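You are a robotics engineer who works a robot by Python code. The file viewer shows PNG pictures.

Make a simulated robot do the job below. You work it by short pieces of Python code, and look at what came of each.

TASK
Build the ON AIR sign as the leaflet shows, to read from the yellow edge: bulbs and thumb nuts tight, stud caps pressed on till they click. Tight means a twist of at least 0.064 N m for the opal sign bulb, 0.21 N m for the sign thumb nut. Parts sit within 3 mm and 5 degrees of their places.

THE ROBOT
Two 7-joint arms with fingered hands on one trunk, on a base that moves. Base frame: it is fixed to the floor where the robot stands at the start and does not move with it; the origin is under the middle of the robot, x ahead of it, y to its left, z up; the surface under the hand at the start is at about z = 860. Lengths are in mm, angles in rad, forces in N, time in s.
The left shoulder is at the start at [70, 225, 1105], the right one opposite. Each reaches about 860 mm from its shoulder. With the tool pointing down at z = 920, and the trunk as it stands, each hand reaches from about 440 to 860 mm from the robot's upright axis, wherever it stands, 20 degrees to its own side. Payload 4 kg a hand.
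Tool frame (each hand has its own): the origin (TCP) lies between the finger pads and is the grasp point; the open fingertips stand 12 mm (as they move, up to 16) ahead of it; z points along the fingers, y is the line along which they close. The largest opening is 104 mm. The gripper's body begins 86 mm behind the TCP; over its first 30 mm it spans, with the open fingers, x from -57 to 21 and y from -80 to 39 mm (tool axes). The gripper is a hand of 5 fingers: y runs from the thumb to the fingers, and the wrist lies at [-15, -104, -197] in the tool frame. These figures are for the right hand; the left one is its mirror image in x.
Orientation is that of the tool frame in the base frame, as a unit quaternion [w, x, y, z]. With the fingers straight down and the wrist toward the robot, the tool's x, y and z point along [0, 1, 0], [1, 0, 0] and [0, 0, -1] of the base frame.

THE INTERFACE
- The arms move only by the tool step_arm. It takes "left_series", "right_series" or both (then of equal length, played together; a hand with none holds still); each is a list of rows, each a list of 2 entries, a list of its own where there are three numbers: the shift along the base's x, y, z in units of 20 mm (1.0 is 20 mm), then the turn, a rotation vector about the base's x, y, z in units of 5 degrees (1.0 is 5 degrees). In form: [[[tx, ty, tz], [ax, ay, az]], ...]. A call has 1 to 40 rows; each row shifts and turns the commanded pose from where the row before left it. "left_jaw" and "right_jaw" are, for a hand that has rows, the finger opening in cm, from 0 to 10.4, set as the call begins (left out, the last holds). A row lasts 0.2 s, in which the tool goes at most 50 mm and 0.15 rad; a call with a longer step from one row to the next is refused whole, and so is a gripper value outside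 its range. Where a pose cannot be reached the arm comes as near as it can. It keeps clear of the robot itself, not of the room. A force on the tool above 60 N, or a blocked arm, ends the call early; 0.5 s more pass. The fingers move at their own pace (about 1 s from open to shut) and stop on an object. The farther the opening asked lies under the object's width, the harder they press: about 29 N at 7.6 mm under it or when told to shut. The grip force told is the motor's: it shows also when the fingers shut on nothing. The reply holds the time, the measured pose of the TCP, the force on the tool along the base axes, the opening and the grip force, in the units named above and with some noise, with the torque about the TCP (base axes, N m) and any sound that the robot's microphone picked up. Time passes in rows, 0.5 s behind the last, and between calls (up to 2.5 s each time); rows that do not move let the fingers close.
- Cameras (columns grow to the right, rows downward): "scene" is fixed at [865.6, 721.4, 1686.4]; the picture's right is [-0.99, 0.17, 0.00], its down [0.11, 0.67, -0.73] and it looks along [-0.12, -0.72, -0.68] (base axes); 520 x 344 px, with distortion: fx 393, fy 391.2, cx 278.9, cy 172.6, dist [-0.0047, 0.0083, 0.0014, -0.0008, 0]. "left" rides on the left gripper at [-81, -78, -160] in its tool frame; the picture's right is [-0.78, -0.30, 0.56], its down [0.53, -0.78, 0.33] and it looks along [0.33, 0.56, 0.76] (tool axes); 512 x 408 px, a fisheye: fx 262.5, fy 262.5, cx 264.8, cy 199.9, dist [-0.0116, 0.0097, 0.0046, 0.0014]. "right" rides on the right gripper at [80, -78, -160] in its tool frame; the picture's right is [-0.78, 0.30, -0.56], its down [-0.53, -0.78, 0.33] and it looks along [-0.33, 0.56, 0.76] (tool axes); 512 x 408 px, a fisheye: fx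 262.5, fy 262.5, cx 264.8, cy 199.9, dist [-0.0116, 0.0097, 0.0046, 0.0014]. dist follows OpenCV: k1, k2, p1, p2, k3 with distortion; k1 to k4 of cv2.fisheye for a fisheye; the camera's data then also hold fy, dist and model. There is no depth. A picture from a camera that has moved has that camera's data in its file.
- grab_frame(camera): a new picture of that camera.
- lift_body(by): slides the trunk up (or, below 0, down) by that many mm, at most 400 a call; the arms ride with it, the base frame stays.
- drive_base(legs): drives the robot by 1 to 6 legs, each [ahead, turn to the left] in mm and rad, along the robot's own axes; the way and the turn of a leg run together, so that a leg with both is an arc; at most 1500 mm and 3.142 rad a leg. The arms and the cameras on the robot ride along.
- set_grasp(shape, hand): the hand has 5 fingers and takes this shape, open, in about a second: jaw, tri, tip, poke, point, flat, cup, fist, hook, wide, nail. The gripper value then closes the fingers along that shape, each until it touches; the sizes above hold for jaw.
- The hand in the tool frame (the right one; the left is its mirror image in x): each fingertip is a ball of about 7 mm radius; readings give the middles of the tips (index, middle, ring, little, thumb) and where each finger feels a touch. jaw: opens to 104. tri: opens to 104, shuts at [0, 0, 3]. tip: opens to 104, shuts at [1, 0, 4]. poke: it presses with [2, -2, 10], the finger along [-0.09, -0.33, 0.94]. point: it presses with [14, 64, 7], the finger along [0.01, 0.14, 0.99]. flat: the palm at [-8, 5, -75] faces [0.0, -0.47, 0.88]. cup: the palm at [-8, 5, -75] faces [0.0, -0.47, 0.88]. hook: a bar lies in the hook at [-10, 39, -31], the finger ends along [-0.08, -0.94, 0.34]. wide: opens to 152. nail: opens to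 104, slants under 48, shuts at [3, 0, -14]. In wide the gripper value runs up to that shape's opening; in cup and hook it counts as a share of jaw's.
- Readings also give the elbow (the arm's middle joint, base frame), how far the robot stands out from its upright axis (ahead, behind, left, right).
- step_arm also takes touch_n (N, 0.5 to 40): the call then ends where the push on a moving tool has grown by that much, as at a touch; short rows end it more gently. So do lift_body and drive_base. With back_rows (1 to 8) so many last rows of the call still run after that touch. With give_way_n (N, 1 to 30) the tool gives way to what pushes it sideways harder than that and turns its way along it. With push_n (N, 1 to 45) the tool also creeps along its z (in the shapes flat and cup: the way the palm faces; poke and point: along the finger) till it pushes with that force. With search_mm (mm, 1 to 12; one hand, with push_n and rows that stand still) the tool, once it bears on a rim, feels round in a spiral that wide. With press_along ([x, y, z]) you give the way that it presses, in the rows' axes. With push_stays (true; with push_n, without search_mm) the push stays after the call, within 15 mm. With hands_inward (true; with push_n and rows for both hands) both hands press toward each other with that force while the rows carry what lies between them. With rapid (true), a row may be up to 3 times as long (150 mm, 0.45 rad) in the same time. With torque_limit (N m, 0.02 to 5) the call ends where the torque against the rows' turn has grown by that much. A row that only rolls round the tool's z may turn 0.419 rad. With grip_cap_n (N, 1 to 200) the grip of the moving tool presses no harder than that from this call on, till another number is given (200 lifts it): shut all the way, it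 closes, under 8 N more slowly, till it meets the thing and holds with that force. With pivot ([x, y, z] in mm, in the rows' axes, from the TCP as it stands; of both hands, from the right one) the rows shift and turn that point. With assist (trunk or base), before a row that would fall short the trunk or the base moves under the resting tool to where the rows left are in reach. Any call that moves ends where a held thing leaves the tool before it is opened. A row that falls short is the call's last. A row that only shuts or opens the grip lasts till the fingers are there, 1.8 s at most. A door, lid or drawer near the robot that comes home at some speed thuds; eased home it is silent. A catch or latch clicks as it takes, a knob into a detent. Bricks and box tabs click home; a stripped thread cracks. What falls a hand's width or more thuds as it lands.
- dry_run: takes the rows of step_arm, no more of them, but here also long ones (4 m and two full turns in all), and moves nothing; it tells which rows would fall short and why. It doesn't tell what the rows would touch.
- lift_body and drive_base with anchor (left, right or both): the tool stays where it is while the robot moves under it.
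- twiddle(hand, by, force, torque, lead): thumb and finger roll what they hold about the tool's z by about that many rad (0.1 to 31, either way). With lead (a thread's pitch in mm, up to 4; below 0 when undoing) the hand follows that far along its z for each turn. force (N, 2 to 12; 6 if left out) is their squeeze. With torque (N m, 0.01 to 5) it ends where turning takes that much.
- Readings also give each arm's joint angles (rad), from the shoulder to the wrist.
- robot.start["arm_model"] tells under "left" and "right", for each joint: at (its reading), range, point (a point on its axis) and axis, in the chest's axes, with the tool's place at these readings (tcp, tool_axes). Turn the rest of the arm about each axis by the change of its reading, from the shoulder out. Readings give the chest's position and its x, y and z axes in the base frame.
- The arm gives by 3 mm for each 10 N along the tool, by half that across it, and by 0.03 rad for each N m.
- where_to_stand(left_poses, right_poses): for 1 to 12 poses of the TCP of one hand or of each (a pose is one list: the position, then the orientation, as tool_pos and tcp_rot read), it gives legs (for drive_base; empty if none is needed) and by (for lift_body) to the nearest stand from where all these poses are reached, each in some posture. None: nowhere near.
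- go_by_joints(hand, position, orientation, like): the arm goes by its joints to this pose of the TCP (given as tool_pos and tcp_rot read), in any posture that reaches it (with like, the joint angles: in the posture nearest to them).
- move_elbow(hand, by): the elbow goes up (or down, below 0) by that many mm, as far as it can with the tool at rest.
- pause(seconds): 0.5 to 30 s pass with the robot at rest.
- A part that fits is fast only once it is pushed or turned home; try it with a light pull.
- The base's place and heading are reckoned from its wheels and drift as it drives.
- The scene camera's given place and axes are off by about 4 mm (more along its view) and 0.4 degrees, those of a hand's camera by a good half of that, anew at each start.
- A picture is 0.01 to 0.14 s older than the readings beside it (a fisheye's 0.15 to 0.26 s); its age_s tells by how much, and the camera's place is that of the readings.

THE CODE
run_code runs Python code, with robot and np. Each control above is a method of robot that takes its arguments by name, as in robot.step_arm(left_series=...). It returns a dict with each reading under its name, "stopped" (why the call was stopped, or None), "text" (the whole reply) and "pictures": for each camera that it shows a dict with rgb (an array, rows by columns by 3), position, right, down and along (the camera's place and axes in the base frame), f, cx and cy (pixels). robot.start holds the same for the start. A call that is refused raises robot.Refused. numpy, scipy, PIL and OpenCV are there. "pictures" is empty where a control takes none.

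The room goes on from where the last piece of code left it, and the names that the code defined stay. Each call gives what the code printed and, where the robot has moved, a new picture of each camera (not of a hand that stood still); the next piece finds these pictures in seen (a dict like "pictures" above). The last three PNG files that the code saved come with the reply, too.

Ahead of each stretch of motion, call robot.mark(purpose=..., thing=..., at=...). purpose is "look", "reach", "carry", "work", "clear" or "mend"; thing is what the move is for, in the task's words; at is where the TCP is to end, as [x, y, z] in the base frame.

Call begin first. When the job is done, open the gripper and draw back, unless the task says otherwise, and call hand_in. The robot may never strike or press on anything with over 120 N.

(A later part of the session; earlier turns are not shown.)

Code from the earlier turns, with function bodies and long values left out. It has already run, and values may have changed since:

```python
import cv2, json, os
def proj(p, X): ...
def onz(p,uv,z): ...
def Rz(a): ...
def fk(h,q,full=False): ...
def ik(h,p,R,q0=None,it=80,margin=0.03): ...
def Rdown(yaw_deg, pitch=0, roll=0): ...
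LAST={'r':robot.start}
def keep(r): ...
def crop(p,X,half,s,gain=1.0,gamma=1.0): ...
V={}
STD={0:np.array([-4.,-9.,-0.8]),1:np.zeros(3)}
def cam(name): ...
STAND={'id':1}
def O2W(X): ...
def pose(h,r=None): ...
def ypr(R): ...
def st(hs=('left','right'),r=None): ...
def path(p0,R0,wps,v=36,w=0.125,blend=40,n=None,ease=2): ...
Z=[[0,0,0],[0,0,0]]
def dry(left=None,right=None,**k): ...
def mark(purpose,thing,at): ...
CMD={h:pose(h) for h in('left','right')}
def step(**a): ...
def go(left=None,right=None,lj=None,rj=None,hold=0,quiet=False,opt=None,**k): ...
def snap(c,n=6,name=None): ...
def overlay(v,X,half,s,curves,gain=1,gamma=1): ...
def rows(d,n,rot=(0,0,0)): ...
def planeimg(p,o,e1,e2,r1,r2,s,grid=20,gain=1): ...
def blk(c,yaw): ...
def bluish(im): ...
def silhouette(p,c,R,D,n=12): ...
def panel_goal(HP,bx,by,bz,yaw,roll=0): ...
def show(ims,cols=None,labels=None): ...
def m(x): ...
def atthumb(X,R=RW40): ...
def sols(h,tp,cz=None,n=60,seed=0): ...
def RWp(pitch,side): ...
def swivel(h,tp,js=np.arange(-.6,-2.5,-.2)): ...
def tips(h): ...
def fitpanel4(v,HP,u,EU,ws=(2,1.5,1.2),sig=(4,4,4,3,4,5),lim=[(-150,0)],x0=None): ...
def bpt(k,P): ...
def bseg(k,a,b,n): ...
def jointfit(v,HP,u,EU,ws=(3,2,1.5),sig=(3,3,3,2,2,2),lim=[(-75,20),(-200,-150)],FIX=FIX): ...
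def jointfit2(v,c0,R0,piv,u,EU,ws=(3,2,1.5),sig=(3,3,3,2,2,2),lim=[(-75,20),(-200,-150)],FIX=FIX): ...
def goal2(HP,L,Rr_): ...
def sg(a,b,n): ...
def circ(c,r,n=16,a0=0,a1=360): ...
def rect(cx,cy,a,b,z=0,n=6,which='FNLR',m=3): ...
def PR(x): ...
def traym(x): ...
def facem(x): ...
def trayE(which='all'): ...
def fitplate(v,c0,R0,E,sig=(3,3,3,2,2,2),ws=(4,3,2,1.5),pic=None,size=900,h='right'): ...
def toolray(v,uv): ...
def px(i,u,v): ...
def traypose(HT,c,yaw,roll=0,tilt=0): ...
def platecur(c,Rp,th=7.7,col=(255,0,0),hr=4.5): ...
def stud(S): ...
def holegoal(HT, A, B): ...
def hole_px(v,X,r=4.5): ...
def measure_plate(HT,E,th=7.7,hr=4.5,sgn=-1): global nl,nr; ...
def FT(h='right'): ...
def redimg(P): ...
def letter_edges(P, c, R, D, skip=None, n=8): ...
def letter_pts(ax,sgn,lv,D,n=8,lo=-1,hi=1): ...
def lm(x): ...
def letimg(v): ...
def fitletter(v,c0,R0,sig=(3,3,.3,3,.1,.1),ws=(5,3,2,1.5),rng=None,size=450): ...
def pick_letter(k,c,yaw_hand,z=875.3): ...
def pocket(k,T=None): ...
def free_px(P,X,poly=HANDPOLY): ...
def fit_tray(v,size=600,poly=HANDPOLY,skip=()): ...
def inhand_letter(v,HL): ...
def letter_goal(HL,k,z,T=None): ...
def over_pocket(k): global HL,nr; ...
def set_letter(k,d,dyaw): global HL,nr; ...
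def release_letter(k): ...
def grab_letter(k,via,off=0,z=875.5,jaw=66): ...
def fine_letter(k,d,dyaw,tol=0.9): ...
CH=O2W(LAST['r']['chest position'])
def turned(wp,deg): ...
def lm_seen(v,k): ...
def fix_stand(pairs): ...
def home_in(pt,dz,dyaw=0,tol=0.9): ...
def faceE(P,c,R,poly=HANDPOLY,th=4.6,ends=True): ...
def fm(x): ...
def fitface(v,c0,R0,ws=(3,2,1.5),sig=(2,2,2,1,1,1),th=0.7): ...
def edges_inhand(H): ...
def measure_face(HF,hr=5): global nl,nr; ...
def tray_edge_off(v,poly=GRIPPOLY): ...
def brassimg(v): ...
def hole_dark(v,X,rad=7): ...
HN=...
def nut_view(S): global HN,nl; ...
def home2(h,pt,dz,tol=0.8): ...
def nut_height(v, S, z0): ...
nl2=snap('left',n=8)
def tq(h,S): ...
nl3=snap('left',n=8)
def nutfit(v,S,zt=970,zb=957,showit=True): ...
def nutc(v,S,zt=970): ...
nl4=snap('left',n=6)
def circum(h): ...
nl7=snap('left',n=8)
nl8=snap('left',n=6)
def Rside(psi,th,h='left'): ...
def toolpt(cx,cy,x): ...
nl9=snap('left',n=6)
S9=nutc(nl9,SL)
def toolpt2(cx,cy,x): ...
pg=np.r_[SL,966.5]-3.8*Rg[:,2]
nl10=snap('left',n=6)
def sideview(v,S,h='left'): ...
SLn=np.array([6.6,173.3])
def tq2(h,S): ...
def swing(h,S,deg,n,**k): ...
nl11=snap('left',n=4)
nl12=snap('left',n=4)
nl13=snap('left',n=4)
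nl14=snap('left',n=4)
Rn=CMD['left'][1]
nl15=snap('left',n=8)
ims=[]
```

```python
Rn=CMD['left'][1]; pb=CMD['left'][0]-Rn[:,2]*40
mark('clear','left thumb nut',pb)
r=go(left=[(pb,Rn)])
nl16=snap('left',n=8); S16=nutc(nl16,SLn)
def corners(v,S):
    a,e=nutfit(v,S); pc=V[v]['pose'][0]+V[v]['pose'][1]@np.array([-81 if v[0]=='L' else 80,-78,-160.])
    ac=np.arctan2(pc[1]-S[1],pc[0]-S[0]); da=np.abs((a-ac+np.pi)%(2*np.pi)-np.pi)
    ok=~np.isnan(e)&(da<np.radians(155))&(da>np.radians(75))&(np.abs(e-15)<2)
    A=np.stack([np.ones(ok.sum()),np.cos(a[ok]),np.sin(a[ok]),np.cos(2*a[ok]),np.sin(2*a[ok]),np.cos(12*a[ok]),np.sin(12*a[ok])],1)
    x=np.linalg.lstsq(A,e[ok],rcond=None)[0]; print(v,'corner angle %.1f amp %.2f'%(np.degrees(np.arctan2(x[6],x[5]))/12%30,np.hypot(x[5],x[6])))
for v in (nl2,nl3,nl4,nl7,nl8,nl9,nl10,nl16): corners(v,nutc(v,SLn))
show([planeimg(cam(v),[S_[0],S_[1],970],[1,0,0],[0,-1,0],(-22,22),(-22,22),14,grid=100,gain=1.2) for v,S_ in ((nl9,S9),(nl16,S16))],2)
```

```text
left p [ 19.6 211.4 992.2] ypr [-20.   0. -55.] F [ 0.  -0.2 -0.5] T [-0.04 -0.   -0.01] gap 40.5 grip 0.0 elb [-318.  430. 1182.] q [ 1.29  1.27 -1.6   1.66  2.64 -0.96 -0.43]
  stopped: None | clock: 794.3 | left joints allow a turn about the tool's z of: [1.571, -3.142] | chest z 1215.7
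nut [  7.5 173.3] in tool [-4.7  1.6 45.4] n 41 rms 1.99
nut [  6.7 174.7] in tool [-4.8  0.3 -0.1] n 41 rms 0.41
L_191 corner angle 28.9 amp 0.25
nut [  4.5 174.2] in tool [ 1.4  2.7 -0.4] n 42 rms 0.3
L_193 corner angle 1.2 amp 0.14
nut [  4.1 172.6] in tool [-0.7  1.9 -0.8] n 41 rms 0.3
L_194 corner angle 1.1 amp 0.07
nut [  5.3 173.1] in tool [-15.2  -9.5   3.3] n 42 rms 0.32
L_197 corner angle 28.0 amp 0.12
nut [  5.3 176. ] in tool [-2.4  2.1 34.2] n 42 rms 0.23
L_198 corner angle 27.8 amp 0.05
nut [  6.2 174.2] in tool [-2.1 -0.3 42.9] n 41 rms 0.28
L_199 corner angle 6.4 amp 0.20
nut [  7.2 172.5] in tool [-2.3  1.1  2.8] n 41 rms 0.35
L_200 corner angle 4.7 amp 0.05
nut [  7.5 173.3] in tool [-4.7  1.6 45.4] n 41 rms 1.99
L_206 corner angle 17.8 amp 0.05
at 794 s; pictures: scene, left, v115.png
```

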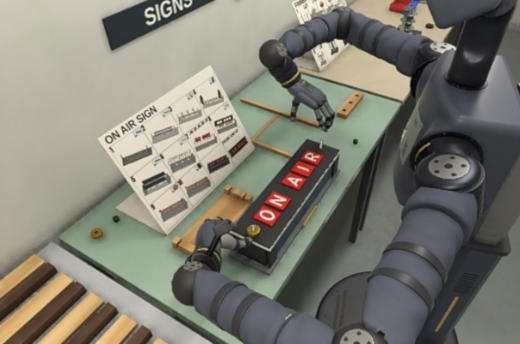

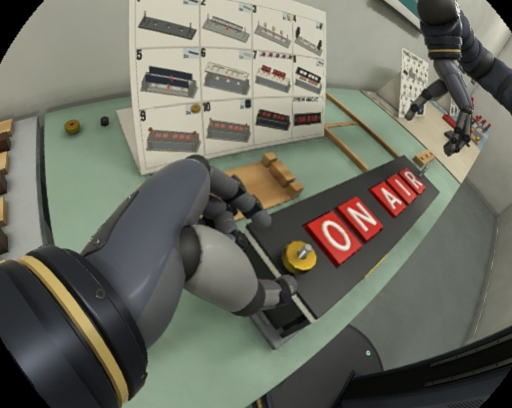

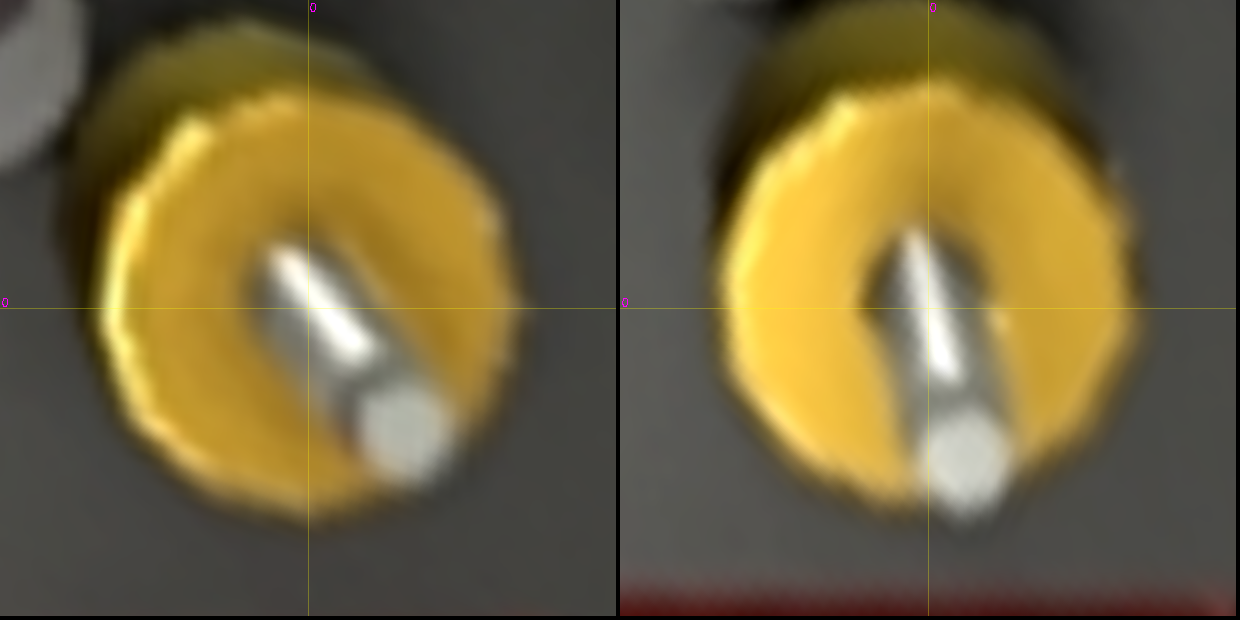

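```python
print('CH',CH, O2W(LAST['r']['chest position']))
def blob(v,X,rad,kind):
    P=cam(v); u,w=proj(P,np.array(X,float)); rgb=P['rgb'].astype(float)
    yy,xx=np.mgrid[:rgb.shape[0],:rgb.shape[1]]; near=np.hypot(xx-u,yy-w)<rad
    if kind=='nut': m=np.clip(rgb[...,0]-rgb[...,1]+12,0,20)*(rgb[...,2]<rgb[...,0]*.55)
    else:
        g=rgb.sum(-1); bg=np.median(g[near]); m=np.clip((bg*.62-g)/(bg*.15),0,1)
    m=m*near; return np.array([(m*xx).sum(),(m*yy).sum()])/m.sum()
for v in (nl9,nl10,nl16):
    print(v,np.round(onz(cam(v),blob(v,[401,315,867],13,'nut'),867),1),np.round(onz(cam(v),blob(v,[395,254,867],10,'cap'),867),1))
show([crop(cam(v),[398,285,867],35,9,1.1,.8) for v in (nl9,nl16)],2)
```

```text
CH [-357.89755723 -130.42038236 1218.5       ] [-357.59115627 -131.9857712  1215.7       ]
L_199 [391.6 325.9 867. ] [385.2 265.1 867. ]
L_200 [405.8 316.4 867. ] [394.5 253.9 867. ]
L_206 [406.6 317.2 867. ] [396.4 255.3 867. ]
at 794 s; pictures: v116.png
```

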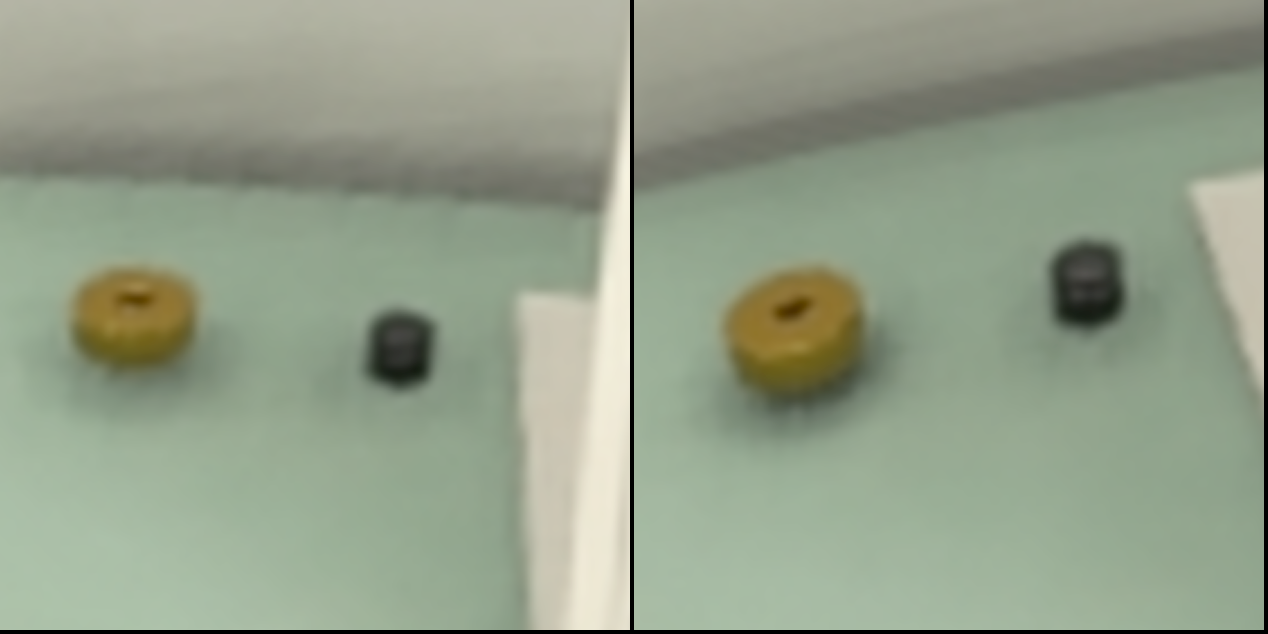

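```python
def board_clear(X):
    # distance of point(s) to the leaflet board (a rectangle)
    a=np.array([236,-196,860.]); e1=np.array([0,431.,0]); e2=np.array([141,0,264.])
    d=X-a; s=np.clip(d@e1/(e1@e1),0,1); t=np.clip(d@e2/(e2@e2),0,1); return np.linalg.norm(d-s*e1-t*e2)
def simh(h,start,wps,head,cz,q,every=4,cxy=None,**k):
    Cx=Rz(np.radians(head)); Cp=np.r_[CH[:2] if cxy is None else cxy,cz]; q=np.array(q); sg=-1 if h=='left' else 1
    pts=path(*start,wps,**k)
    for i,(p,R) in enumerate(pts):
        q,e,a=ik(h,Cx.T@(p-Cp),Cx.T@R,q); P=fk(h,q,True)[2]; el=Cx@P[3]+Cp; wr=Cx@P[5]+Cp; cm=p+R@[80*sg,-78,-160]
        bc=[min(board_clear(el+(wr-el)*t) for t in np.linspace(0,1,6)),min(board_clear(wr+(p-wr)*t) for t in np.linspace(0,1,6)),board_clear(cm)]
        if i%every==0 or e>1 or i==len(pts)-1: print(i,np.round(p),np.round(q,2),round(e,1),'elb',np.round(el),'wr',np.round(wr),'board',np.round(bc))
    return q
q=np.array(LAST['r']['left_joint angles'])
A=(np.array([110,320,1020.]),Rdown(-35))
q=simh('left',CMD['left'],[A],15,1215,q)
for hd in (0,-15,-30): q=simh('left',A,[A],hd,1215,q)
N2=np.array([403,316,872.4]); Rn2=Rdown(-35)
print('to nut'); q=simh('left',A,[(N2+[0,0,70],Rn2),(N2,Rn2)],-30,1170,q)
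print('to stud'); B=(np.array([0,-195,1006.]),Rdown(-95)); q=simh('left',(N2,Rn2),[(N2+[-10,5,70],Rn2),(np.array([150,310,1020.]),Rdown(-55)),(np.array([40,100,1050.]),Rdown(-80)),B],-30,1215,q)
```

```text
0 [ 22. 215. 994.] [ 1.31  1.26 -1.6   1.66  2.61 -0.96 -0.42] 0.0 elb [-316.  432. 1184.] wr [ -18.  407. 1101.] board [379. 252. 377.]
4 [  64.  265. 1006.] [ 1.49  1.2  -1.6   1.6   2.26 -1.01 -0.44] 0.0 elb [-293.  431. 1203.] wr [  15.  408. 1171.] board [383. 223. 375.]
8 [ 106.  315. 1019.] [ 1.6   1.15 -1.62  1.59  1.93 -0.99 -0.52] 0.0 elb [-277.  428. 1219.] wr [  32.  394. 1215.] board [382. 206. 366.]
9 [ 110.  320. 1020.] [ 1.61  1.15 -1.62  1.59  1.9  -0.98 -0.53] 0.0 elb [-276.  427. 1221.] wr [  33.  392. 1217.] board [381. 205. 364.]
0 [ 110.  320. 1020.] [ 1.64  1.59 -1.63  1.76  1.88 -1.   -0.53] 0.0 elb [-276.  425. 1215.] wr [  33.  392. 1217.] board [381. 205. 364.]
0 [ 110.  320. 1020.] [ 1.65  2.03 -1.61  1.85  1.9  -1.07 -0.62] 0.0 elb [-277.  396. 1203.] wr [  33.  392. 1217.] board [381. 205. 364.]
0 [ 110.  320. 1020.] [ 1.67  2.43 -1.57  1.83  1.95 -1.17 -0.76] 0.0 elb [-273.  347. 1192.] wr [  33.  392. 1217.] board [381. 205. 364.]
to nut
0 [ 121.  320. 1017.] [ 1.62  2.38 -1.44  1.79  1.98 -1.24 -0.71] 0.0 elb [-260.  351. 1161.] wr [  44.  392. 1214.] board [371. 195. 354.]
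4 [238. 318. 986.] [ 1.63  2.04 -1.55  1.48  1.95 -1.14 -0.73] 0.0 elb [-147.  358. 1162.] wr [ 161.  390. 1183.] board [268. 101. 238.]
8 [366. 317. 952.] [ 1.65  1.6  -1.73  0.89  2.13 -1.08 -0.94] 0.0 elb [ -12.  311. 1168.] wr [ 289.  389. 1149.] board [178. 103. 118.]
12 [403. 316. 872.] [ 1.32  1.33 -1.81  0.46  2.62 -1.03 -1.26] 0.0 elb [  54.  256. 1141.] wr [ 326.  388. 1070.] board [147. 132.  68.]
to stud
0 [401. 317. 884.] [ 1.17  1.25 -1.78  0.34  2.76 -1.03 -1.35] 0.0 elb [  64.  241. 1164.] wr [ 324.  389. 1081.] board [148. 131.  72.]
4 [319. 318. 966.] [ 1.61  1.73 -1.79  1.06  2.21 -1.04 -1.07] 0.0 elb [ -50.  331. 1209.] wr [ 250.  398. 1163.] board [209.  86. 168.]
8 [ 184.  311. 1009.] [ 1.61  2.13 -1.61  1.53  2.11 -1.23 -1.09] 0.0 elb [-176.  360. 1208.] wr [ 132.  403. 1206.] board [306. 139. 303.]
12 [  98.  210. 1034.] [ 1.59  2.31 -1.52  1.99  2.13 -1.27 -1.03] 0.0 elb [-236.  356. 1212.] wr [  71.  312. 1231.] board [330. 204. 372.]
16 [  39.   83. 1047.] [ 1.58  2.27 -1.46  2.38  2.12 -1.19 -0.83] 0.0 elb [-222.  358. 1216.] wr [  37.  188. 1244.] board [357. 262. 418.]
18 [  28.   13. 1037.] [ 1.57  2.07 -1.49  2.48  2.01 -1.08 -0.63] 6.0 elb [-158.  359. 1217.] wr [  42.  122. 1234.] board [348. 267. 419.]
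19 [  24.  -21. 1032.] [ 1.59  1.93 -1.52  2.48  1.95 -1.05 -0.51] 14.3 elb [-111.  352. 1214.] wr [  53.   88. 1229.] board [335. 268. 419.]
20 [  19.  -56. 1027.] [ 1.57  1.77 -1.53  2.48  1.87 -1.   -0.39] 19.1 elb [ -62.  337. 1216.] wr [  59.   51. 1224.] board [327. 270. 418.]
21 [  14.  -91. 1022.] [ 1.52  1.61 -1.5   2.48  1.77 -0.96 -0.24] 20.2 elb [ -14.  313. 1216.] wr [  60.   11. 1219.] board [324. 272. 418.]
22 [   9. -126. 1016.] [ 1.48  1.45 -1.49  2.48  1.65 -0.94 -0.08] 17.6 elb [  29.  282. 1212.] wr [  54.  -28. 1214.] board [327. 274. 418.]
23 [   5. -160. 1011.] [ 1.47  1.3  -1.49  2.48  1.52 -0.94  0.08] 11.5 elb [  64.  247. 1206.] wr [  42.  -63. 1208.] board [315. 275. 417.]
24 [   2. -183. 1008.] [ 1.46  1.2  -1.5   2.48  1.43 -0.95  0.18] 5.6 elb [  83.  222. 1202.] wr [  32.  -84. 1205.] board [296. 276. 417.]
25 [   0. -195. 1006.] [ 1.46  1.16 -1.5   2.48  1.39 -0.95  0.23] 2.1 elb [  92.  210. 1200.] wr [  27.  -94. 1203.] board [287. 277. 417.]
at 794 s; pictures: none, as the robot has not moved
```

```python
A=(np.array([200,324,985.]),Rdown(-30))
q=simh('left',CMD['left'],[(np.array([50,262,1010.]),Rside(-114,55)),A],15,1215,LAST['r']['left_joint angles'])
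for hd in (0,-22): q=simh('left',A,[A],hd,1215,q)
Rn2=Rdown(-30,3)
print('to nut'); q=simh('left',A,[(N2+[0,0,50],Rn2),(N2,Rn2)],-22,1200,q)
B=(np.array([0,-195,1006.]),Rdown(-100))
print('to stud'); q=simh('left',(N2,Rn2),[(N2+[-10,5,70],Rn2),(np.array([170,310,1020.]),Rdown(-55)),(np.array([110,20,1050.]),Rdown(-85)),B],-22,1215,q)
C2=np.array([395,254,872.]); Rc2=Rdown(-52,3,-6)
print('to cap',np.round(Rc2[:,2],2)); q=simh('left',B,[(np.array([110,20,1050.]),Rdown(-85)),(np.array([170,310,1020.]),Rdown(-60)),(C2+[-10,25,60],Rc2),(C2,Rc2)],-22,1200,q)
print('right'); p0=np.r_[Rz(np.radians(-37))[:2,:2]@(CMD['right'][0][:2]-CH[:2])+CH[:2],1037]; R0=Rz(np.radians(-37))@CMD['right'][1]; print(p0,ypr(R0))
Rgr=Rside(104,35,'right'); pgr=np.array([0,-198,968.7])
q=simh('right',(p0,R0),[(np.array([-40,-340,1030.]),Rside(170,70,'right')),(pgr-45*Rgr[:,2],Rgr),(pgr,Rgr),(pgr,Rside(80,35,'right'))],-22,1215,LAST['r']['right_joint angles'])
```

```text
0 [ 22. 216. 994.] [ 1.32  1.26 -1.6   1.65  2.6  -0.97 -0.41] 0.0 elb [-316.  433. 1185.] wr [ -18.  408. 1102.] board [380. 252. 377.]
4 [  82.  275. 1005.] [ 1.5   1.15 -1.61  1.52  2.24 -1.02 -0.41] 0.0 elb [-277.  428. 1204.] wr [  31.  415. 1172.] board [373. 208. 358.]
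8 [190. 320. 987.] [ 1.55  0.9  -1.65  1.25  1.95 -0.92 -0.55] 0.0 elb [-199.  400. 1210.] wr [ 110.  392. 1183.] board [306. 131. 276.]
9 [200. 324. 985.] [ 1.56  0.88 -1.65  1.23  1.92 -0.91 -0.56] 0.0 elb [-192.  396. 1210.] wr [ 117.  389. 1182.] board [299. 127. 267.]
0 [200. 324. 985.] [ 1.58  1.33 -1.69  1.47  1.88 -0.88 -0.51] 0.0 elb [-191.  411. 1214.] wr [ 117.  389. 1182.] board [299. 127. 267.]
0 [200. 324. 985.] [ 1.62  1.97 -1.7   1.62  1.9  -0.93 -0.61] 0.0 elb [-193.  382. 1207.] wr [ 117.  389. 1182.] board [299. 127. 267.]
to nut
0 [210. 324. 982.] [ 1.62  1.94 -1.66  1.59  1.9  -0.96 -0.6 ] 0.0 elb [-184.  382. 1193.] wr [ 127.  389. 1179.] board [291. 120. 257.]
4 [322. 319. 947.] [ 1.63  1.58 -1.83  1.15  2.12 -0.85 -0.79] 0.0 elb [ -70.  352. 1196.] wr [ 234.  387. 1141.] board [203.  91. 149.]
8 [403. 316. 883.] [ 1.33  1.16 -1.81  0.49  2.62 -0.89 -1.19] 0.0 elb [  35.  271. 1159.] wr [ 311.  386. 1074.] board [155. 128.  67.]
9 [403. 316. 872.] [ 1.29  1.13 -1.8   0.45  2.65 -0.89 -1.22] 0.0 elb [  39.  266. 1152.] wr [ 311.  386. 1064.] board [154. 129.  64.]
to stud
0 [401. 317. 884.] [ 1.27  1.14 -1.79  0.45  2.66 -0.89 -1.23] 0.0 elb [  38.  266. 1165.] wr [ 310.  387. 1075.] board [156. 128.  68.]
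4 [323. 318. 967.] [ 1.69  1.54 -1.89  1.06  2.24 -0.95 -0.99] 0.0 elb [ -59.  346. 1212.] wr [ 243.  397. 1160.] board [211.  87. 165.]
8 [ 192.  309. 1012.] [ 1.78  1.9  -1.71  1.51  2.04 -1.24 -1.  ] 0.0 elb [-170.  380. 1194.] wr [ 140.  402. 1209.] board [300. 133. 297.]
12 [ 145.  187. 1033.] [ 1.78  1.92 -1.66  1.9   2.02 -1.25 -0.87] 0.0 elb [-176.  380. 1194.] wr [ 119.  289. 1230.] board [283. 162. 329.]
16 [ 117.   52. 1047.] [ 1.78  1.71 -1.66  2.14  2.   -1.16 -0.67] 0.0 elb [-110.  367. 1208.] wr [ 116.  157. 1244.] board [286. 193. 348.]
20 [  62.  -74. 1031.] [ 1.74  1.41 -1.7   2.33  1.83 -0.96 -0.36] 0.0 elb [ -21.  324. 1225.] wr [  80.   30. 1228.] board [311. 234. 378.]
24 [   5. -185. 1008.] [ 1.69  0.98 -1.74  2.36  1.55 -0.83  0.03] 0.0 elb [  74.  223. 1236.] wr [  37.  -84. 1205.] board [320. 273. 407.]
25 [   0. -195. 1006.] [ 1.69  0.94 -1.74  2.35  1.53 -0.82  0.06] 0.0 elb [  81.  210. 1236.] wr [  33.  -95. 1203.] board [314. 277. 410.]
to cap [-0.05 -0.11 -0.99]
0 [   5. -185. 1008.] [ 1.72  0.99 -1.72  2.36  1.6  -0.85  0.02] 0.0 elb [  72.  224. 1227.] wr [  37.  -84. 1205.] board [318. 273. 407.]
4 [  64.  -70. 1032.] [ 1.78  1.42 -1.68  2.32  1.87 -1.01 -0.36] 0.0 elb [ -24.  326. 1212.] wr [  81.   34. 1229.] board [310. 232. 377.]
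8 [ 118.   61. 1046.] [ 1.82  1.72 -1.64  2.12  2.02 -1.22 -0.68] 0.0 elb [-113.  368. 1191.] wr [ 118.  166. 1243.] board [285. 191. 347.]
12 [ 147.  200. 1031.] [ 1.81  1.91 -1.65  1.85  2.04 -1.33 -0.91] 0.0 elb [-172.  380. 1176.] wr [ 125.  303. 1229.] board [280. 159. 325.]
16 [ 210.  304. 1003.] [ 1.82  1.81 -1.74  1.39  2.09 -1.33 -1.11] 0.0 elb [-138.  375. 1183.] wr [ 171.  405. 1199.] board [276. 114. 278.]
20 [342. 285. 950.] [ 1.62  1.29 -1.96  0.69  2.56 -1.24 -1.36] 0.0 elb [  10.  300. 1198.] wr [ 300.  395. 1140.] board [177.  72. 142.]
22 [390. 268. 905.] [ 1.41  1.06 -1.97  0.36  2.79 -1.25 -1.46] 15.1 elb [  56.  247. 1163.] wr [ 332.  371. 1093.] board [137.  94.  82.]
23 [393. 259. 883.] [ 1.34  1.05 -1.92  0.36  2.8  -1.22 -1.47] 17.4 elb [  57.  242. 1152.] wr [ 333.  361. 1072.] board [124.  95.  66.]
24 [395. 254. 872.] [ 1.31  1.03 -1.9   0.36  2.8  -1.2  -1.48] 18.8 elb [  58.  240. 1147.] wr [ 333.  356. 1061.] board [118.  94.  59.]
right
[ -77.78379271 -419.85941483 1037.        ] [158.  -0.   0.]
0 [ -77. -418. 1037.] [ 1.59  0.71 -1.54  1.87 -0.92  1.83  1.3 ] 0.0 elb [-208. -649. 1221.] wr [  26. -446. 1233.] board [439. 422. 515.]
4 [ -65. -392. 1035.] [ 1.59  0.7  -1.57  1.81 -0.85  1.66  1.66] 0.0 elb [-204. -647. 1221.] wr [  39. -454. 1223.] board [430. 399. 513.]
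8 [ -52. -364. 1032.] [ 1.6   0.71 -1.62  1.82 -0.82  1.43  2.05] 0.0 elb [-209. -650. 1222.] wr [  37. -461. 1213.] board [432. 375. 503.]
12 [ -37. -333. 1026.] [ 1.6   0.74 -1.67  1.86 -0.82  1.16  2.45] 0.0 elb [-218. -655. 1221.] wr [  26. -464. 1196.] board [435. 347. 481.]
16 [ -19. -295. 1015.] [ 1.55  0.78 -1.73  1.92 -0.81  0.84  2.79] 0.0 elb [-229. -661. 1208.] wr [   7. -464. 1158.] board [435. 314. 452.]
20 [  -1. -254. 1001.] [ 1.67  0.75 -2.02  2.03 -0.62  0.33  2.97] 0.0 elb [-223. -657. 1231.] wr [ -29. -445. 1114.] board [432. 282. 424.]
24 [   0. -198.  969.] [ 1.67  0.58 -2.23  2.22 -0.35 -0.38  2.97] 0.0 elb [-176. -627. 1230.] wr [ -93. -375. 1070.] board [428. 260. 408.]
27 [   0. -198.  969.] [ 1.64  0.53 -2.25  2.35 -0.24 -0.77  2.97] 0.0 elb [-162. -616. 1223.] wr [-132. -347. 1070.] board [450. 260. 421.]
at 794 s; pictures: none, as the robot has not moved
```

```python
mark('reach','right thumb nut',N2)
r=go(left=[(np.array([50,262,1010.]),Rside(-114,55)),A],lj=46)
nA=snap('left',n=4)
r=keep(robot.drive_base(legs=[[0,-float(np.radians(37))]],anchor='left'))
print(r['text'])
STD[4]=STD[3].copy(); STAND['id']=4
for h in ('left','right'): CMD[h]=pose(h)
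st()
nB=snap('left',n=6); rB=snap('right',n=6)
for v in (nA,nB):
    print(v,np.round(onz(cam(v),blob(v,[403,316,867],20,'nut'),867),1),np.round(onz(cam(v),blob(v,[395,254,867],13,'cap'),867),1))
```

```text
left p [202.  324.4 988.4] ypr [-30.   -0.1  -0.3] F [ 0.3 -0.1  0. ] T [-0.    0.02  0.03] gap 43.5 grip 0.0 elb [-190.  396. 1211.] q [ 1.56  0.88 -1.66  1.22  1.94 -0.91 -0.58]
  stopped: None | clock: 796.7 | left joints allow a turn about the tool's z of: [0.873, -2.967] | chest z 1215.5
clock: 802.9
left_tool_pos: [1057.4, 126.7, 986.3]
left_tcp_rot: [0.001, 0.984, 0.179, 0.002]
left_contact_force: [-0.1, -0.2, 0.1]
left_ft_torque: [0.01, 0.0, -0.02]
left_finger_gap: 43.5
left_gripper_force: 0.1
left_shape: tip
left_fingertips: [[0.4, 30.2, 4.7], [7.9, -3.9, -46.6], [25.5, -6.9, -55.8], [35.6, -7.6, -62.6], [0.1, -31.2, 3.3]]
left_joint angles: [1.597, 1.972, -1.681, 1.62, 1.915, -0.927, -0.62]
left_elbow: [787.5, 419.2, 1209.7]
right_tool_pos: [369.2, -272.0, 1036.5]
right_tcp_rot: [-0.003, -0.245, 0.969, 0.0]
right_contact_force: [-0.4, -0.4, 0.1]
right_ft_torque: [0.0, 0.02, -0.02]
right_finger_gap: 80.7
right_gripper_force: 0.1
right_shape: wide
right_fingertips: [[6.1, 46.8, 4.3], [-10.7, 46.9, 4.7], [-26.3, 48.2, 0.1], [-42.4, 44.8, -13.1], [0.4, -47.2, 3.2]]
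right_joint angles: [1.59, 0.7, -1.532, 1.866, -0.927, 1.85, 1.272]
right_elbow: [122.5, -365.5, 1221.4]
trunk travel left (down, up): [-709.0, 231.0]
robot x, y, heading: [332.8, 126.1, -1.079]
stands out: [535.0, 270.0, 715.0, 487.0]
chest position: [336.0, 130.2, 1214.4]
chest axes: [[0.4743, -0.8804, -0.0001], [0.8804, 0.4743, -0.0001], [0.0001, -0.0001, 1.0]]
left p [203.5 320.6 986.3] ypr [-30.2   0.2   0.2] F [ 0.  -0.2  0.1] T [ 0.01  0.01 -0.02] gap 43.5 grip 0.1 elb [-191.  377. 1210.] q [ 1.6   1.97 -1.68  1.62  1.92 -0.93 -0.62]
right p [ -78.5 -423.1 1036.5] ypr [157.5   0.1   0.3] F [-0.1 -0.6  0.1] T [-0.01  0.02 -0.02] gap 80.7 grip 0.1 elb [-211. -651. 1221.] q [ 1.59  0.7  -1.53  1.87 -0.93  1.85  1.27]
  stopped: None | clock: 802.9 | chest z 1214.4
L_207 [408.1 330.8 867. ] [400.3 256.5 867. ]
L_208 [402.8 327.5 867. ] [402.2 243.6 867. ]
at 803 s; pictures: scene, right, left
```

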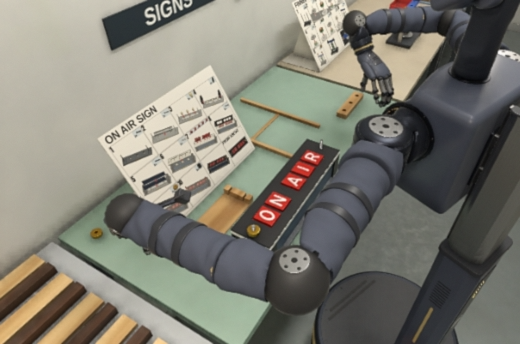

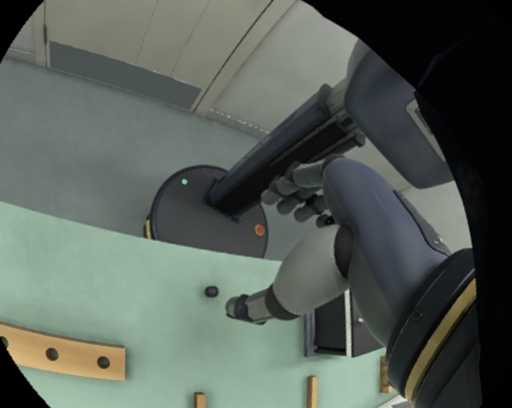

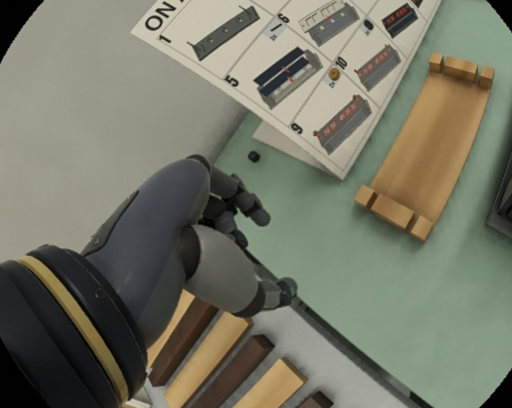

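```python
print(STD)
a_=planeimg(cam(nA),[0,0,868],[1,0,0],[0,-1,0],(-20,440),(-330,40),1.8,grid=50); b_=planeimg(cam(nB),[0,0,868],[1,0,0],[0,-1,0],(-20,440),(-330,40),1.8,grid=50)
show([a_,b_],2)
```

```text
{0: array([-1.86684445, -9.53307835, -0.98795387]), 1: array([0., 0., 0.]), 2: array([ 0.3481317 ,  0.36247724, -0.06378718]), 3: array([ 0.81259938, -1.37218869, -0.14824104]), 4: array([ 0.81259938, -1.37218869, -0.14824104])}
at 803 s; pictures: v117.png
```

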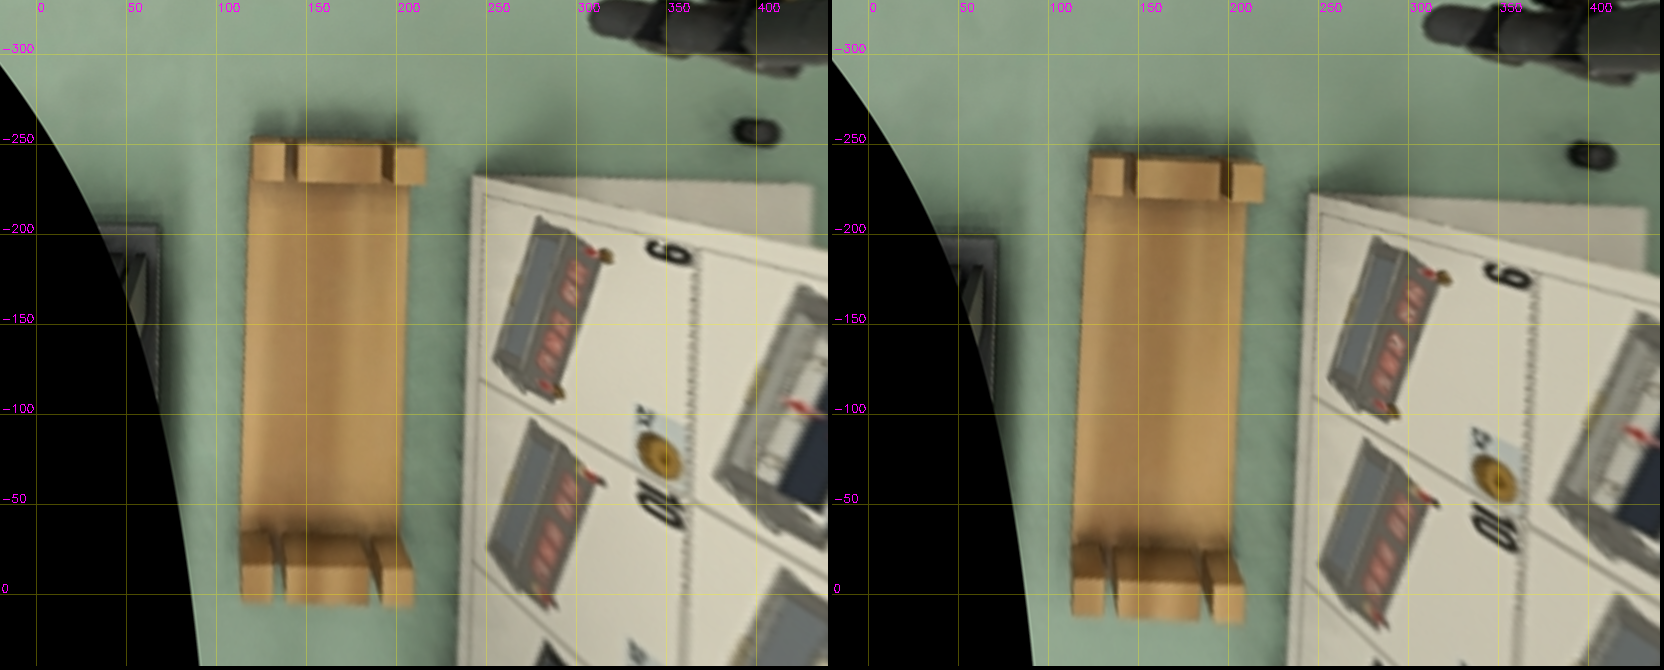

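```python
def match(vA,vB,X,half=18,s=3,srch=22):
    a=planeimg(cam(vA),X,[1,0,0],[0,1,0],(-half,half),(-half,half),s,grid=1e5); b=planeimg(cam(vB),X,[1,0,0],[0,1,0],(-half-srch,half+srch),(-half-srch,half+srch),s,grid=1e5)
    return a,b
def pim(v,X,half,s):
    P=cam(v); t=np.arange(-half,half,1/s); Gp=np.array(X,float)+t[None,:,None]*np.array([1.,0,0])+t[:,None,None]*np.array([0,1.,0]); uv=proj(P,Gp).astype(np.float32)
    return cv2.remap(P['rgb'],uv[...,0],uv[...,1],cv2.INTER_CUBIC)
pairs=[]
for X in ([125,248,880],[205,243,880],[120,20,880],[195,18,880],[243,231,862],[400,256,867],[428,226,862],[66,203,868]):
    a=pim(nA,X,14,4); b=pim(nB,X,34,4); m=cv2.matchTemplate(b,a,cv2.TM_CCOEFF_NORMED); _,mx,_,(i,j)=cv2.minMaxLoc(m)
    d=np.array([i,j])/4-20; print(X,d,round(mx,2)); 
    if mx>.85: pairs.append((np.array(X[:2])+d,np.array(X[:2],float)))
fix_stand(pairs); st()
print('cap1 by right cam',np.round(onz(cam(rB),blob(rB,[-45,-383,867],14,'cap'),867),1))
show([crop(cam(rB),[-45,-383,867],25,12,1.1,.8),overlay(rB,[0,-195,975],40,7.5,[(circ(np.r_[0,-195,z],3.7),(255,0,255)) for z in (985,957)],1.3,.7)],2)
```

```text
[125, 248, 880] [ 3.5 -8. ] 0.99
[205, 243, 880] [ 3.5  -9.25] 0.99
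[120, 20, 880] [-0.5 -7.5] 0.98
[195, 18, 880] [-0.5 -9. ] 0.98
[243, 231, 862] [  2.5  -10.25] 0.98
[400, 256, 867] [  2. -13.] 0.99
[428, 226, 862] [  1.5 -13. ] 0.99
[66, 203, 868] [ 3.   -6.75] 0.99
stand fix [2.98 0.27 0.92] res [ 0.5  0.   0.6  0.1  0.1  0.4  0.2  0.1 -0.2 -0.3 -1.1 -0.6 -1.1 -0.1  0.7  0.3  1.2  0.1]
left p [199.1 329.8 986.3] ypr [-29.3   0.2   0.2] F [ 0.1 -0.2  0.1] T [ 0.01  0.01 -0.02] gap 43.5 grip 0.1 elb [-196.  380. 1210.] q [ 1.6   1.97 -1.68  1.62  1.92 -0.93 -0.62]
right p [ -70.8 -418.3 1036.5] ypr [158.5   0.1   0.3] F [-0.  -0.6  0.1] T [-0.01  0.02 -0.02] gap 80.7 grip 0.1 elb [-199. -649. 1221.] q [ 1.59  0.7  -1.53  1.87 -0.93  1.85  1.27]
  stopped: None | clock: 802.9 | chest z 1214.4
cap1 by right cam [ -45.6 -387.8  867. ]
at 803 s; pictures: v118.png
```

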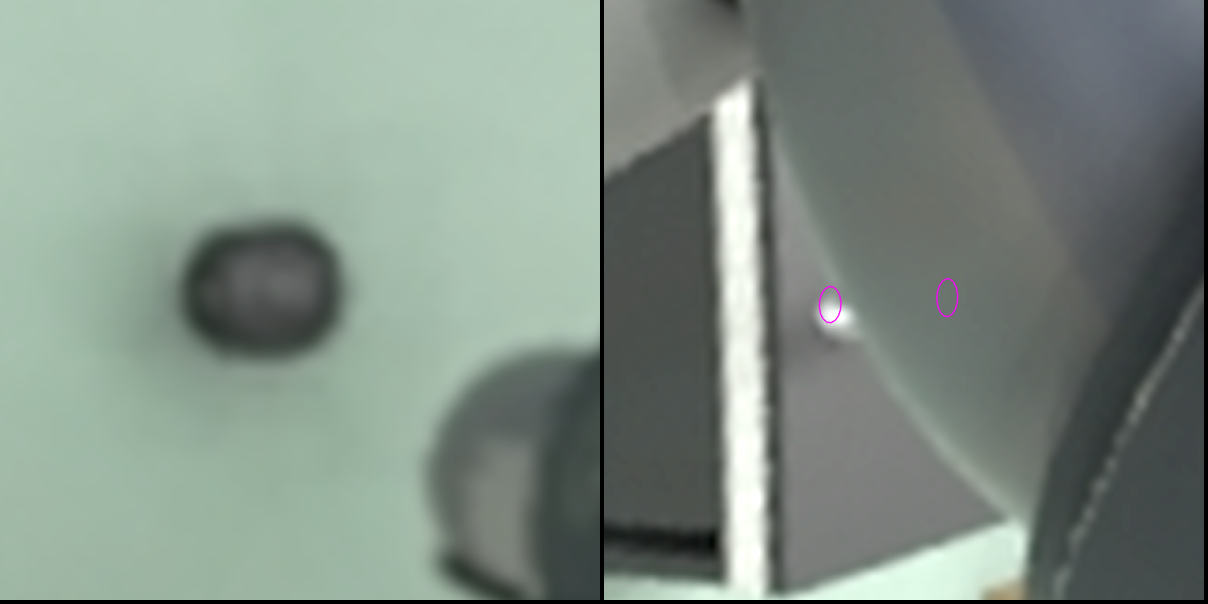

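```python
N2=np.array([402.5,315.5,872.6]); Rn2=Rdown(-30,3)
wp=[(np.array([360,322,950.]),Rn2),(N2+[-2,0,42],Rn2)]
dry(left=wp+[(N2,Rn2)])
r=go(left=wp,lj=46,hold=1)
n1=snap('left',n=6); S_=nutc(n1,N2,874)
cur=[(circ(np.r_[S_,z],14.9,32),(255,0,0)) for z in (874,864)]+[(circ(np.r_[S_,874],4,32),(255,0,255))]
show([crop(cam(n1),np.r_[S_,874],45,8,1.3,.7),overlay(n1,np.r_[S_,874],45,8,cur,1.3,.7)],2)
print('hole',np.round(onz(cam(n1),hole_dark(n1,np.r_[S_,874],7),874),1),'cap',np.round(onz(cam(n1),blob(n1,[397,255,867],16,'cap'),867),1))
```

```text
10 rows: every row is in reach
left fingertips at the last pose, as now bent (base frame): [[1214.0, -43.0, 870.0], [1209.0, -6.0, 919.0], [1224.0, 3.0, 928.0], [1234.0, 8.0, 934.0], [1193.0, 14.0, 868.0]]
left p [400.7 316.3 913.2] ypr [-30.    2.7  -0.3] F [-0.7 -0.3 -0.4] T [ 0.02 -0.01  0.03] gap 43.5 grip 0.1 elb [  27.  284. 1183.] q [ 1.36  1.21 -1.75  0.57  2.5  -0.9  -1.12]
  stopped: None | clock: 805.1 | left joints allow a turn about the tool's z of: [0.0, -0.349] | chest z 1214.4
nut [403.7 317.3] in tool [ 2.5  0.2 39.2] n 42 rms 0.27
hole [404.7 317.7 874. ] cap [399.4 256.4 867. ]
at 805 s; pictures: scene, left, v119.png
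```

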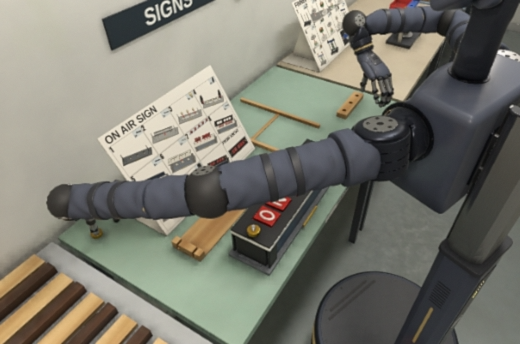

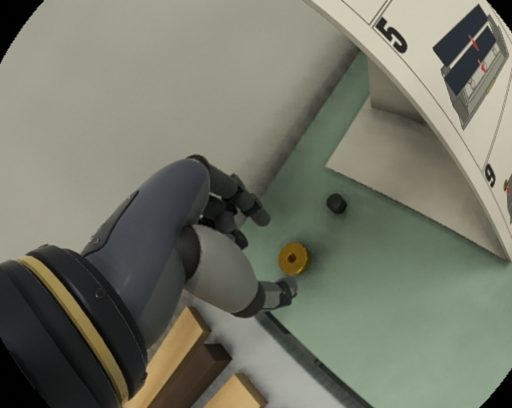

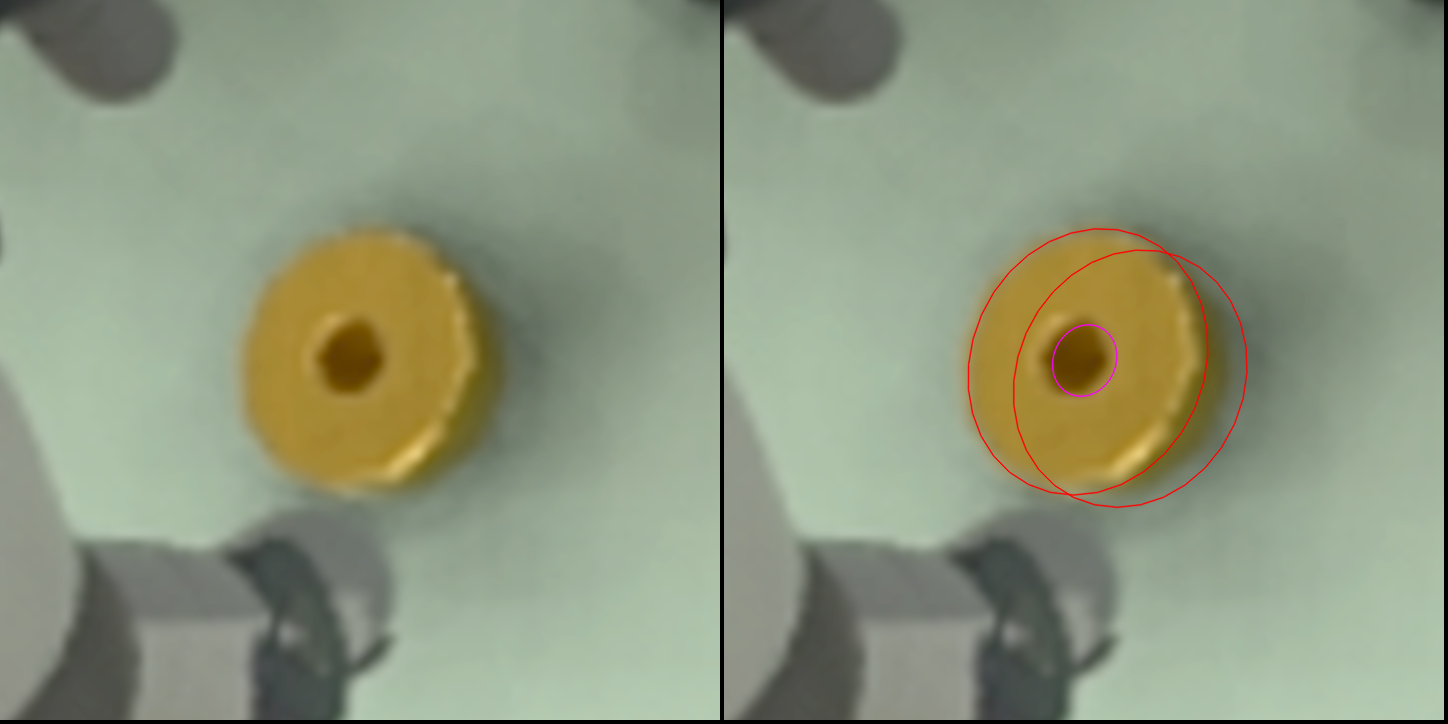

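```python
print('HN',HN)
Nc=np.array([404.4,317.6]); tgt=np.r_[Nc,872.8]+Rn2@np.array([-0.8,-0.6,0])
r=go(left=[(tgt+[0,0,12],Rn2),(tgt+[0,0,1.0],Rn2)],v=16,hold=1)
n2=snap('left',n=6); S_=nutc(n2,Nc,874); p,R=pose('left')
cN=onz(cam(n2),hole_dark(n2,np.r_[S_,874],7),874); print('hole',np.round(cN,1),'in tool',np.round(R.T@(cN-p),1), r.get('left_touch'))
T=[p+R@np.array(r['left_fingertips'][i]) for i in (0,4)]; print(np.round(T,1))
cur=[(circ(np.r_[cN[:2],z],14.9,32),(255,0,0)) for z in (874,866)]+[(circ(t,7,24),(0,255,0)) for t in T]
show([crop(cam(n2),np.r_[S_,874],50,7,1.3,.7),overlay(n2,np.r_[S_,874],50,7,cur,1.3,.7)],2)
```

```text
HN [-0.51660557  1.0340296  -1.59679033]
left p [403.2 317.6 873.3] ypr [-29.9   2.8  -0.1] F [ 0.  -0.6  0.8] T [ 0.04  0.01 -0.03] gap 43.9 grip 0.0 elb [  40.  258. 1147.] q [ 1.18  1.1  -1.58  0.38  2.52 -0.93 -1.22]
  stopped: None | clock: 806.5 | left_touch: [-, -, -, -, [-4.2, -35.3, 12.4]] | left joints allow a turn about the tool's z of: [0.0, -0.349] | chest z 1212.8
nut [402.3 318.6] in tool [ 0.5 -1.2 -0.8] n 42 rms 0.3
hole [403.3 319.1 874. ] in tool [ 1.4 -0.6 -0.7] [None, None, None, None, [-4.2, -35.3, 12.4]]
[[429.7 302.8 870.1]
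 [376.3 333.1 868.5]]
at 807 s; pictures: scene, left, v120.png
```

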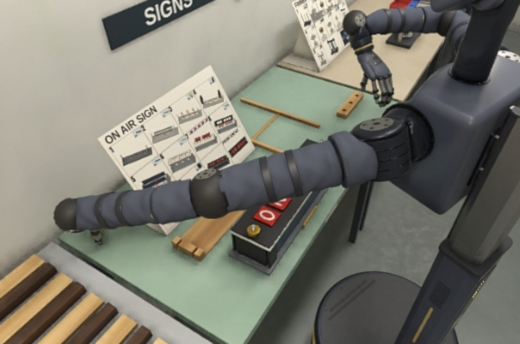

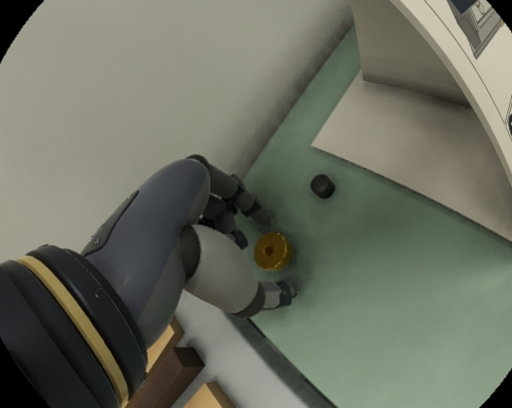

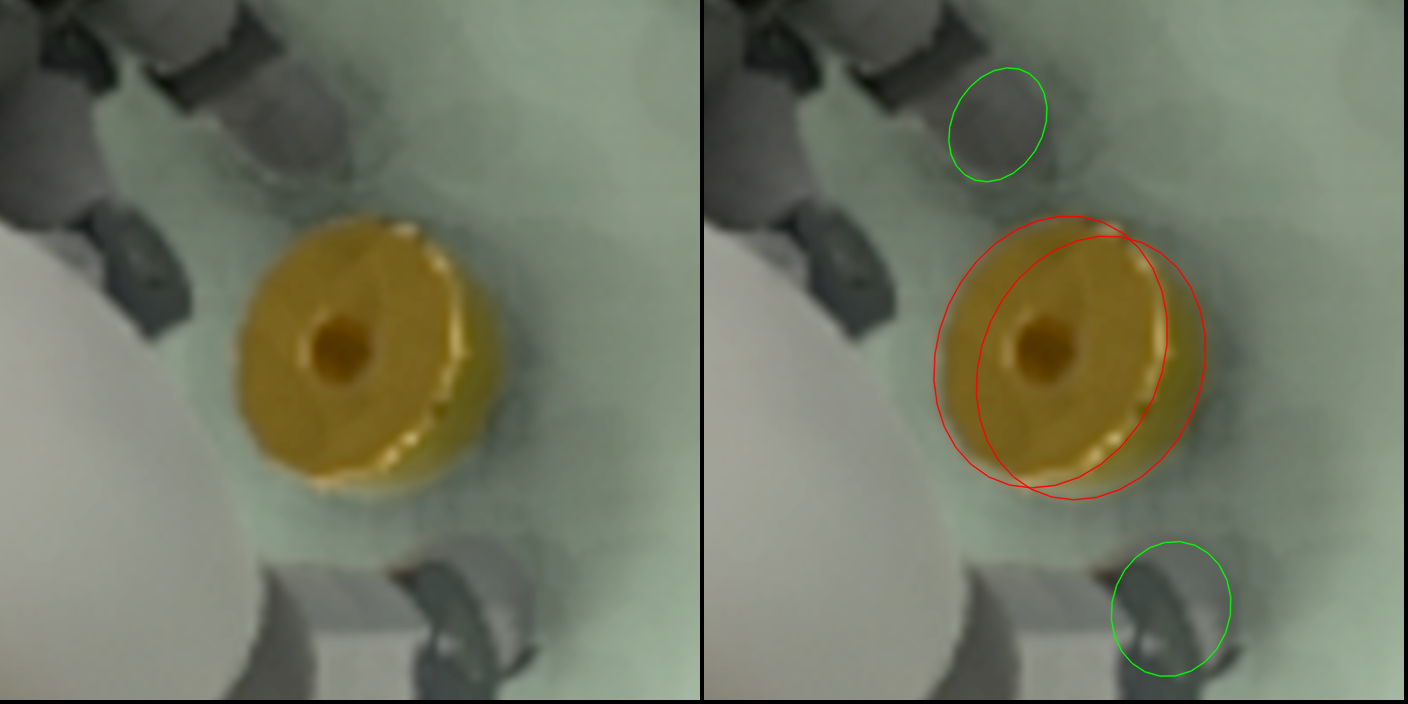

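```python
r=step(left_series=rows([0,0,0.4],1)+[Z]*3,left_jaw=1.5,grip_cap_n=10); st('left'); print(r['left_fingertips'])
mark('carry','right thumb nut',[0,-195,976])
r=go(left=[(CMD['left'][0]+[-3,2,40],Rn2)],v=14); st('left'); print(r['left_fingertips'])
n3=snap('left',n=6); p,R=pose('left'); X=p+R@np.array([0,0,-1.]); cN=onz(cam(n3),hole_dark(n3,X,8),X[2]); print('hole in tool',np.round(R.T@(cN-p),1))
show([crop(cam(n3),X,50,7,1.3,.7)],1)
```

```text
left p [403.5 317.3 873. ] ypr [-30.    2.8  -0.1] F [-0.3  0.   0.3] T [ 0.02 -0.01 -0.03] gap 23.3 grip 9.7 elb [  42.  260. 1148.] q [ 1.19  1.1  -1.58  0.39  2.52 -0.92 -1.22]
  stopped: None | clock: 808.4 | left_mean force: [-0.19, -0.07, 0.18] | left_touch: [[-0.6, 12.6, 4.0], -, -, -, [-1.1, -16.0, 2.9]] | right_mean force: [0.02, -0.02, -0.32] | left joints allow a turn about the tool's z of: [0.0, -0.349] | chest z 1213.1
[[0.1, 16.7, 4.0], [8.2, -2.6, -57.1], [24.6, -4.4, -64.7], [35.7, -7.2, -70.2], [0.3, -22.3, 3.0]]
left p [399.8 319.7 913. ] ypr [-30.    2.8  -0.1] F [ 0.9  0.1 -1. ] T [ 0.02 -0.02  0.  ] gap 23.3 grip 10.1 elb [  23.  286. 1176.] q [ 1.3   1.21 -1.61  0.57  2.4  -0.92 -1.1 ]
  stopped: None | clock: 809.8 | left_touch: [[-0.1, 12.9, 4.1], -, -, -, [-1.4, -16.5, 2.4]] | left joints allow a turn about the tool's z of: [0.0, -0.349] | chest z 1213.0
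left p [399.8 319.7 913. ] ypr [-30.    2.8  -0.1] F [ 0.9  0.1 -1. ] T [ 0.02 -0.02  0.  ] gap 23.3 grip 10.1 elb [  23.  286. 1176.] q [ 1.3   1.21 -1.61  0.57  2.4  -0.92 -1.1 ]
  stopped: None | clock: 809.8 | left_touch: [[-0.1, 12.9, 4.1], -, -, -, [-1.4, -16.5, 2.4]] | left joints allow a turn about the tool's z of: [0.0, -0.349] | chest z 1213.0
[[0.1, 16.7, 4.0], [8.3, -1.5, -59.6], [25.9, -3.6, -65.8], [37.2, -6.8, -70.9], [0.3, -22.3, 3.0]]
hole in tool [ 1.2 -1.1 -1.1]
at 810 s; pictures: scene, left, v121.png
```

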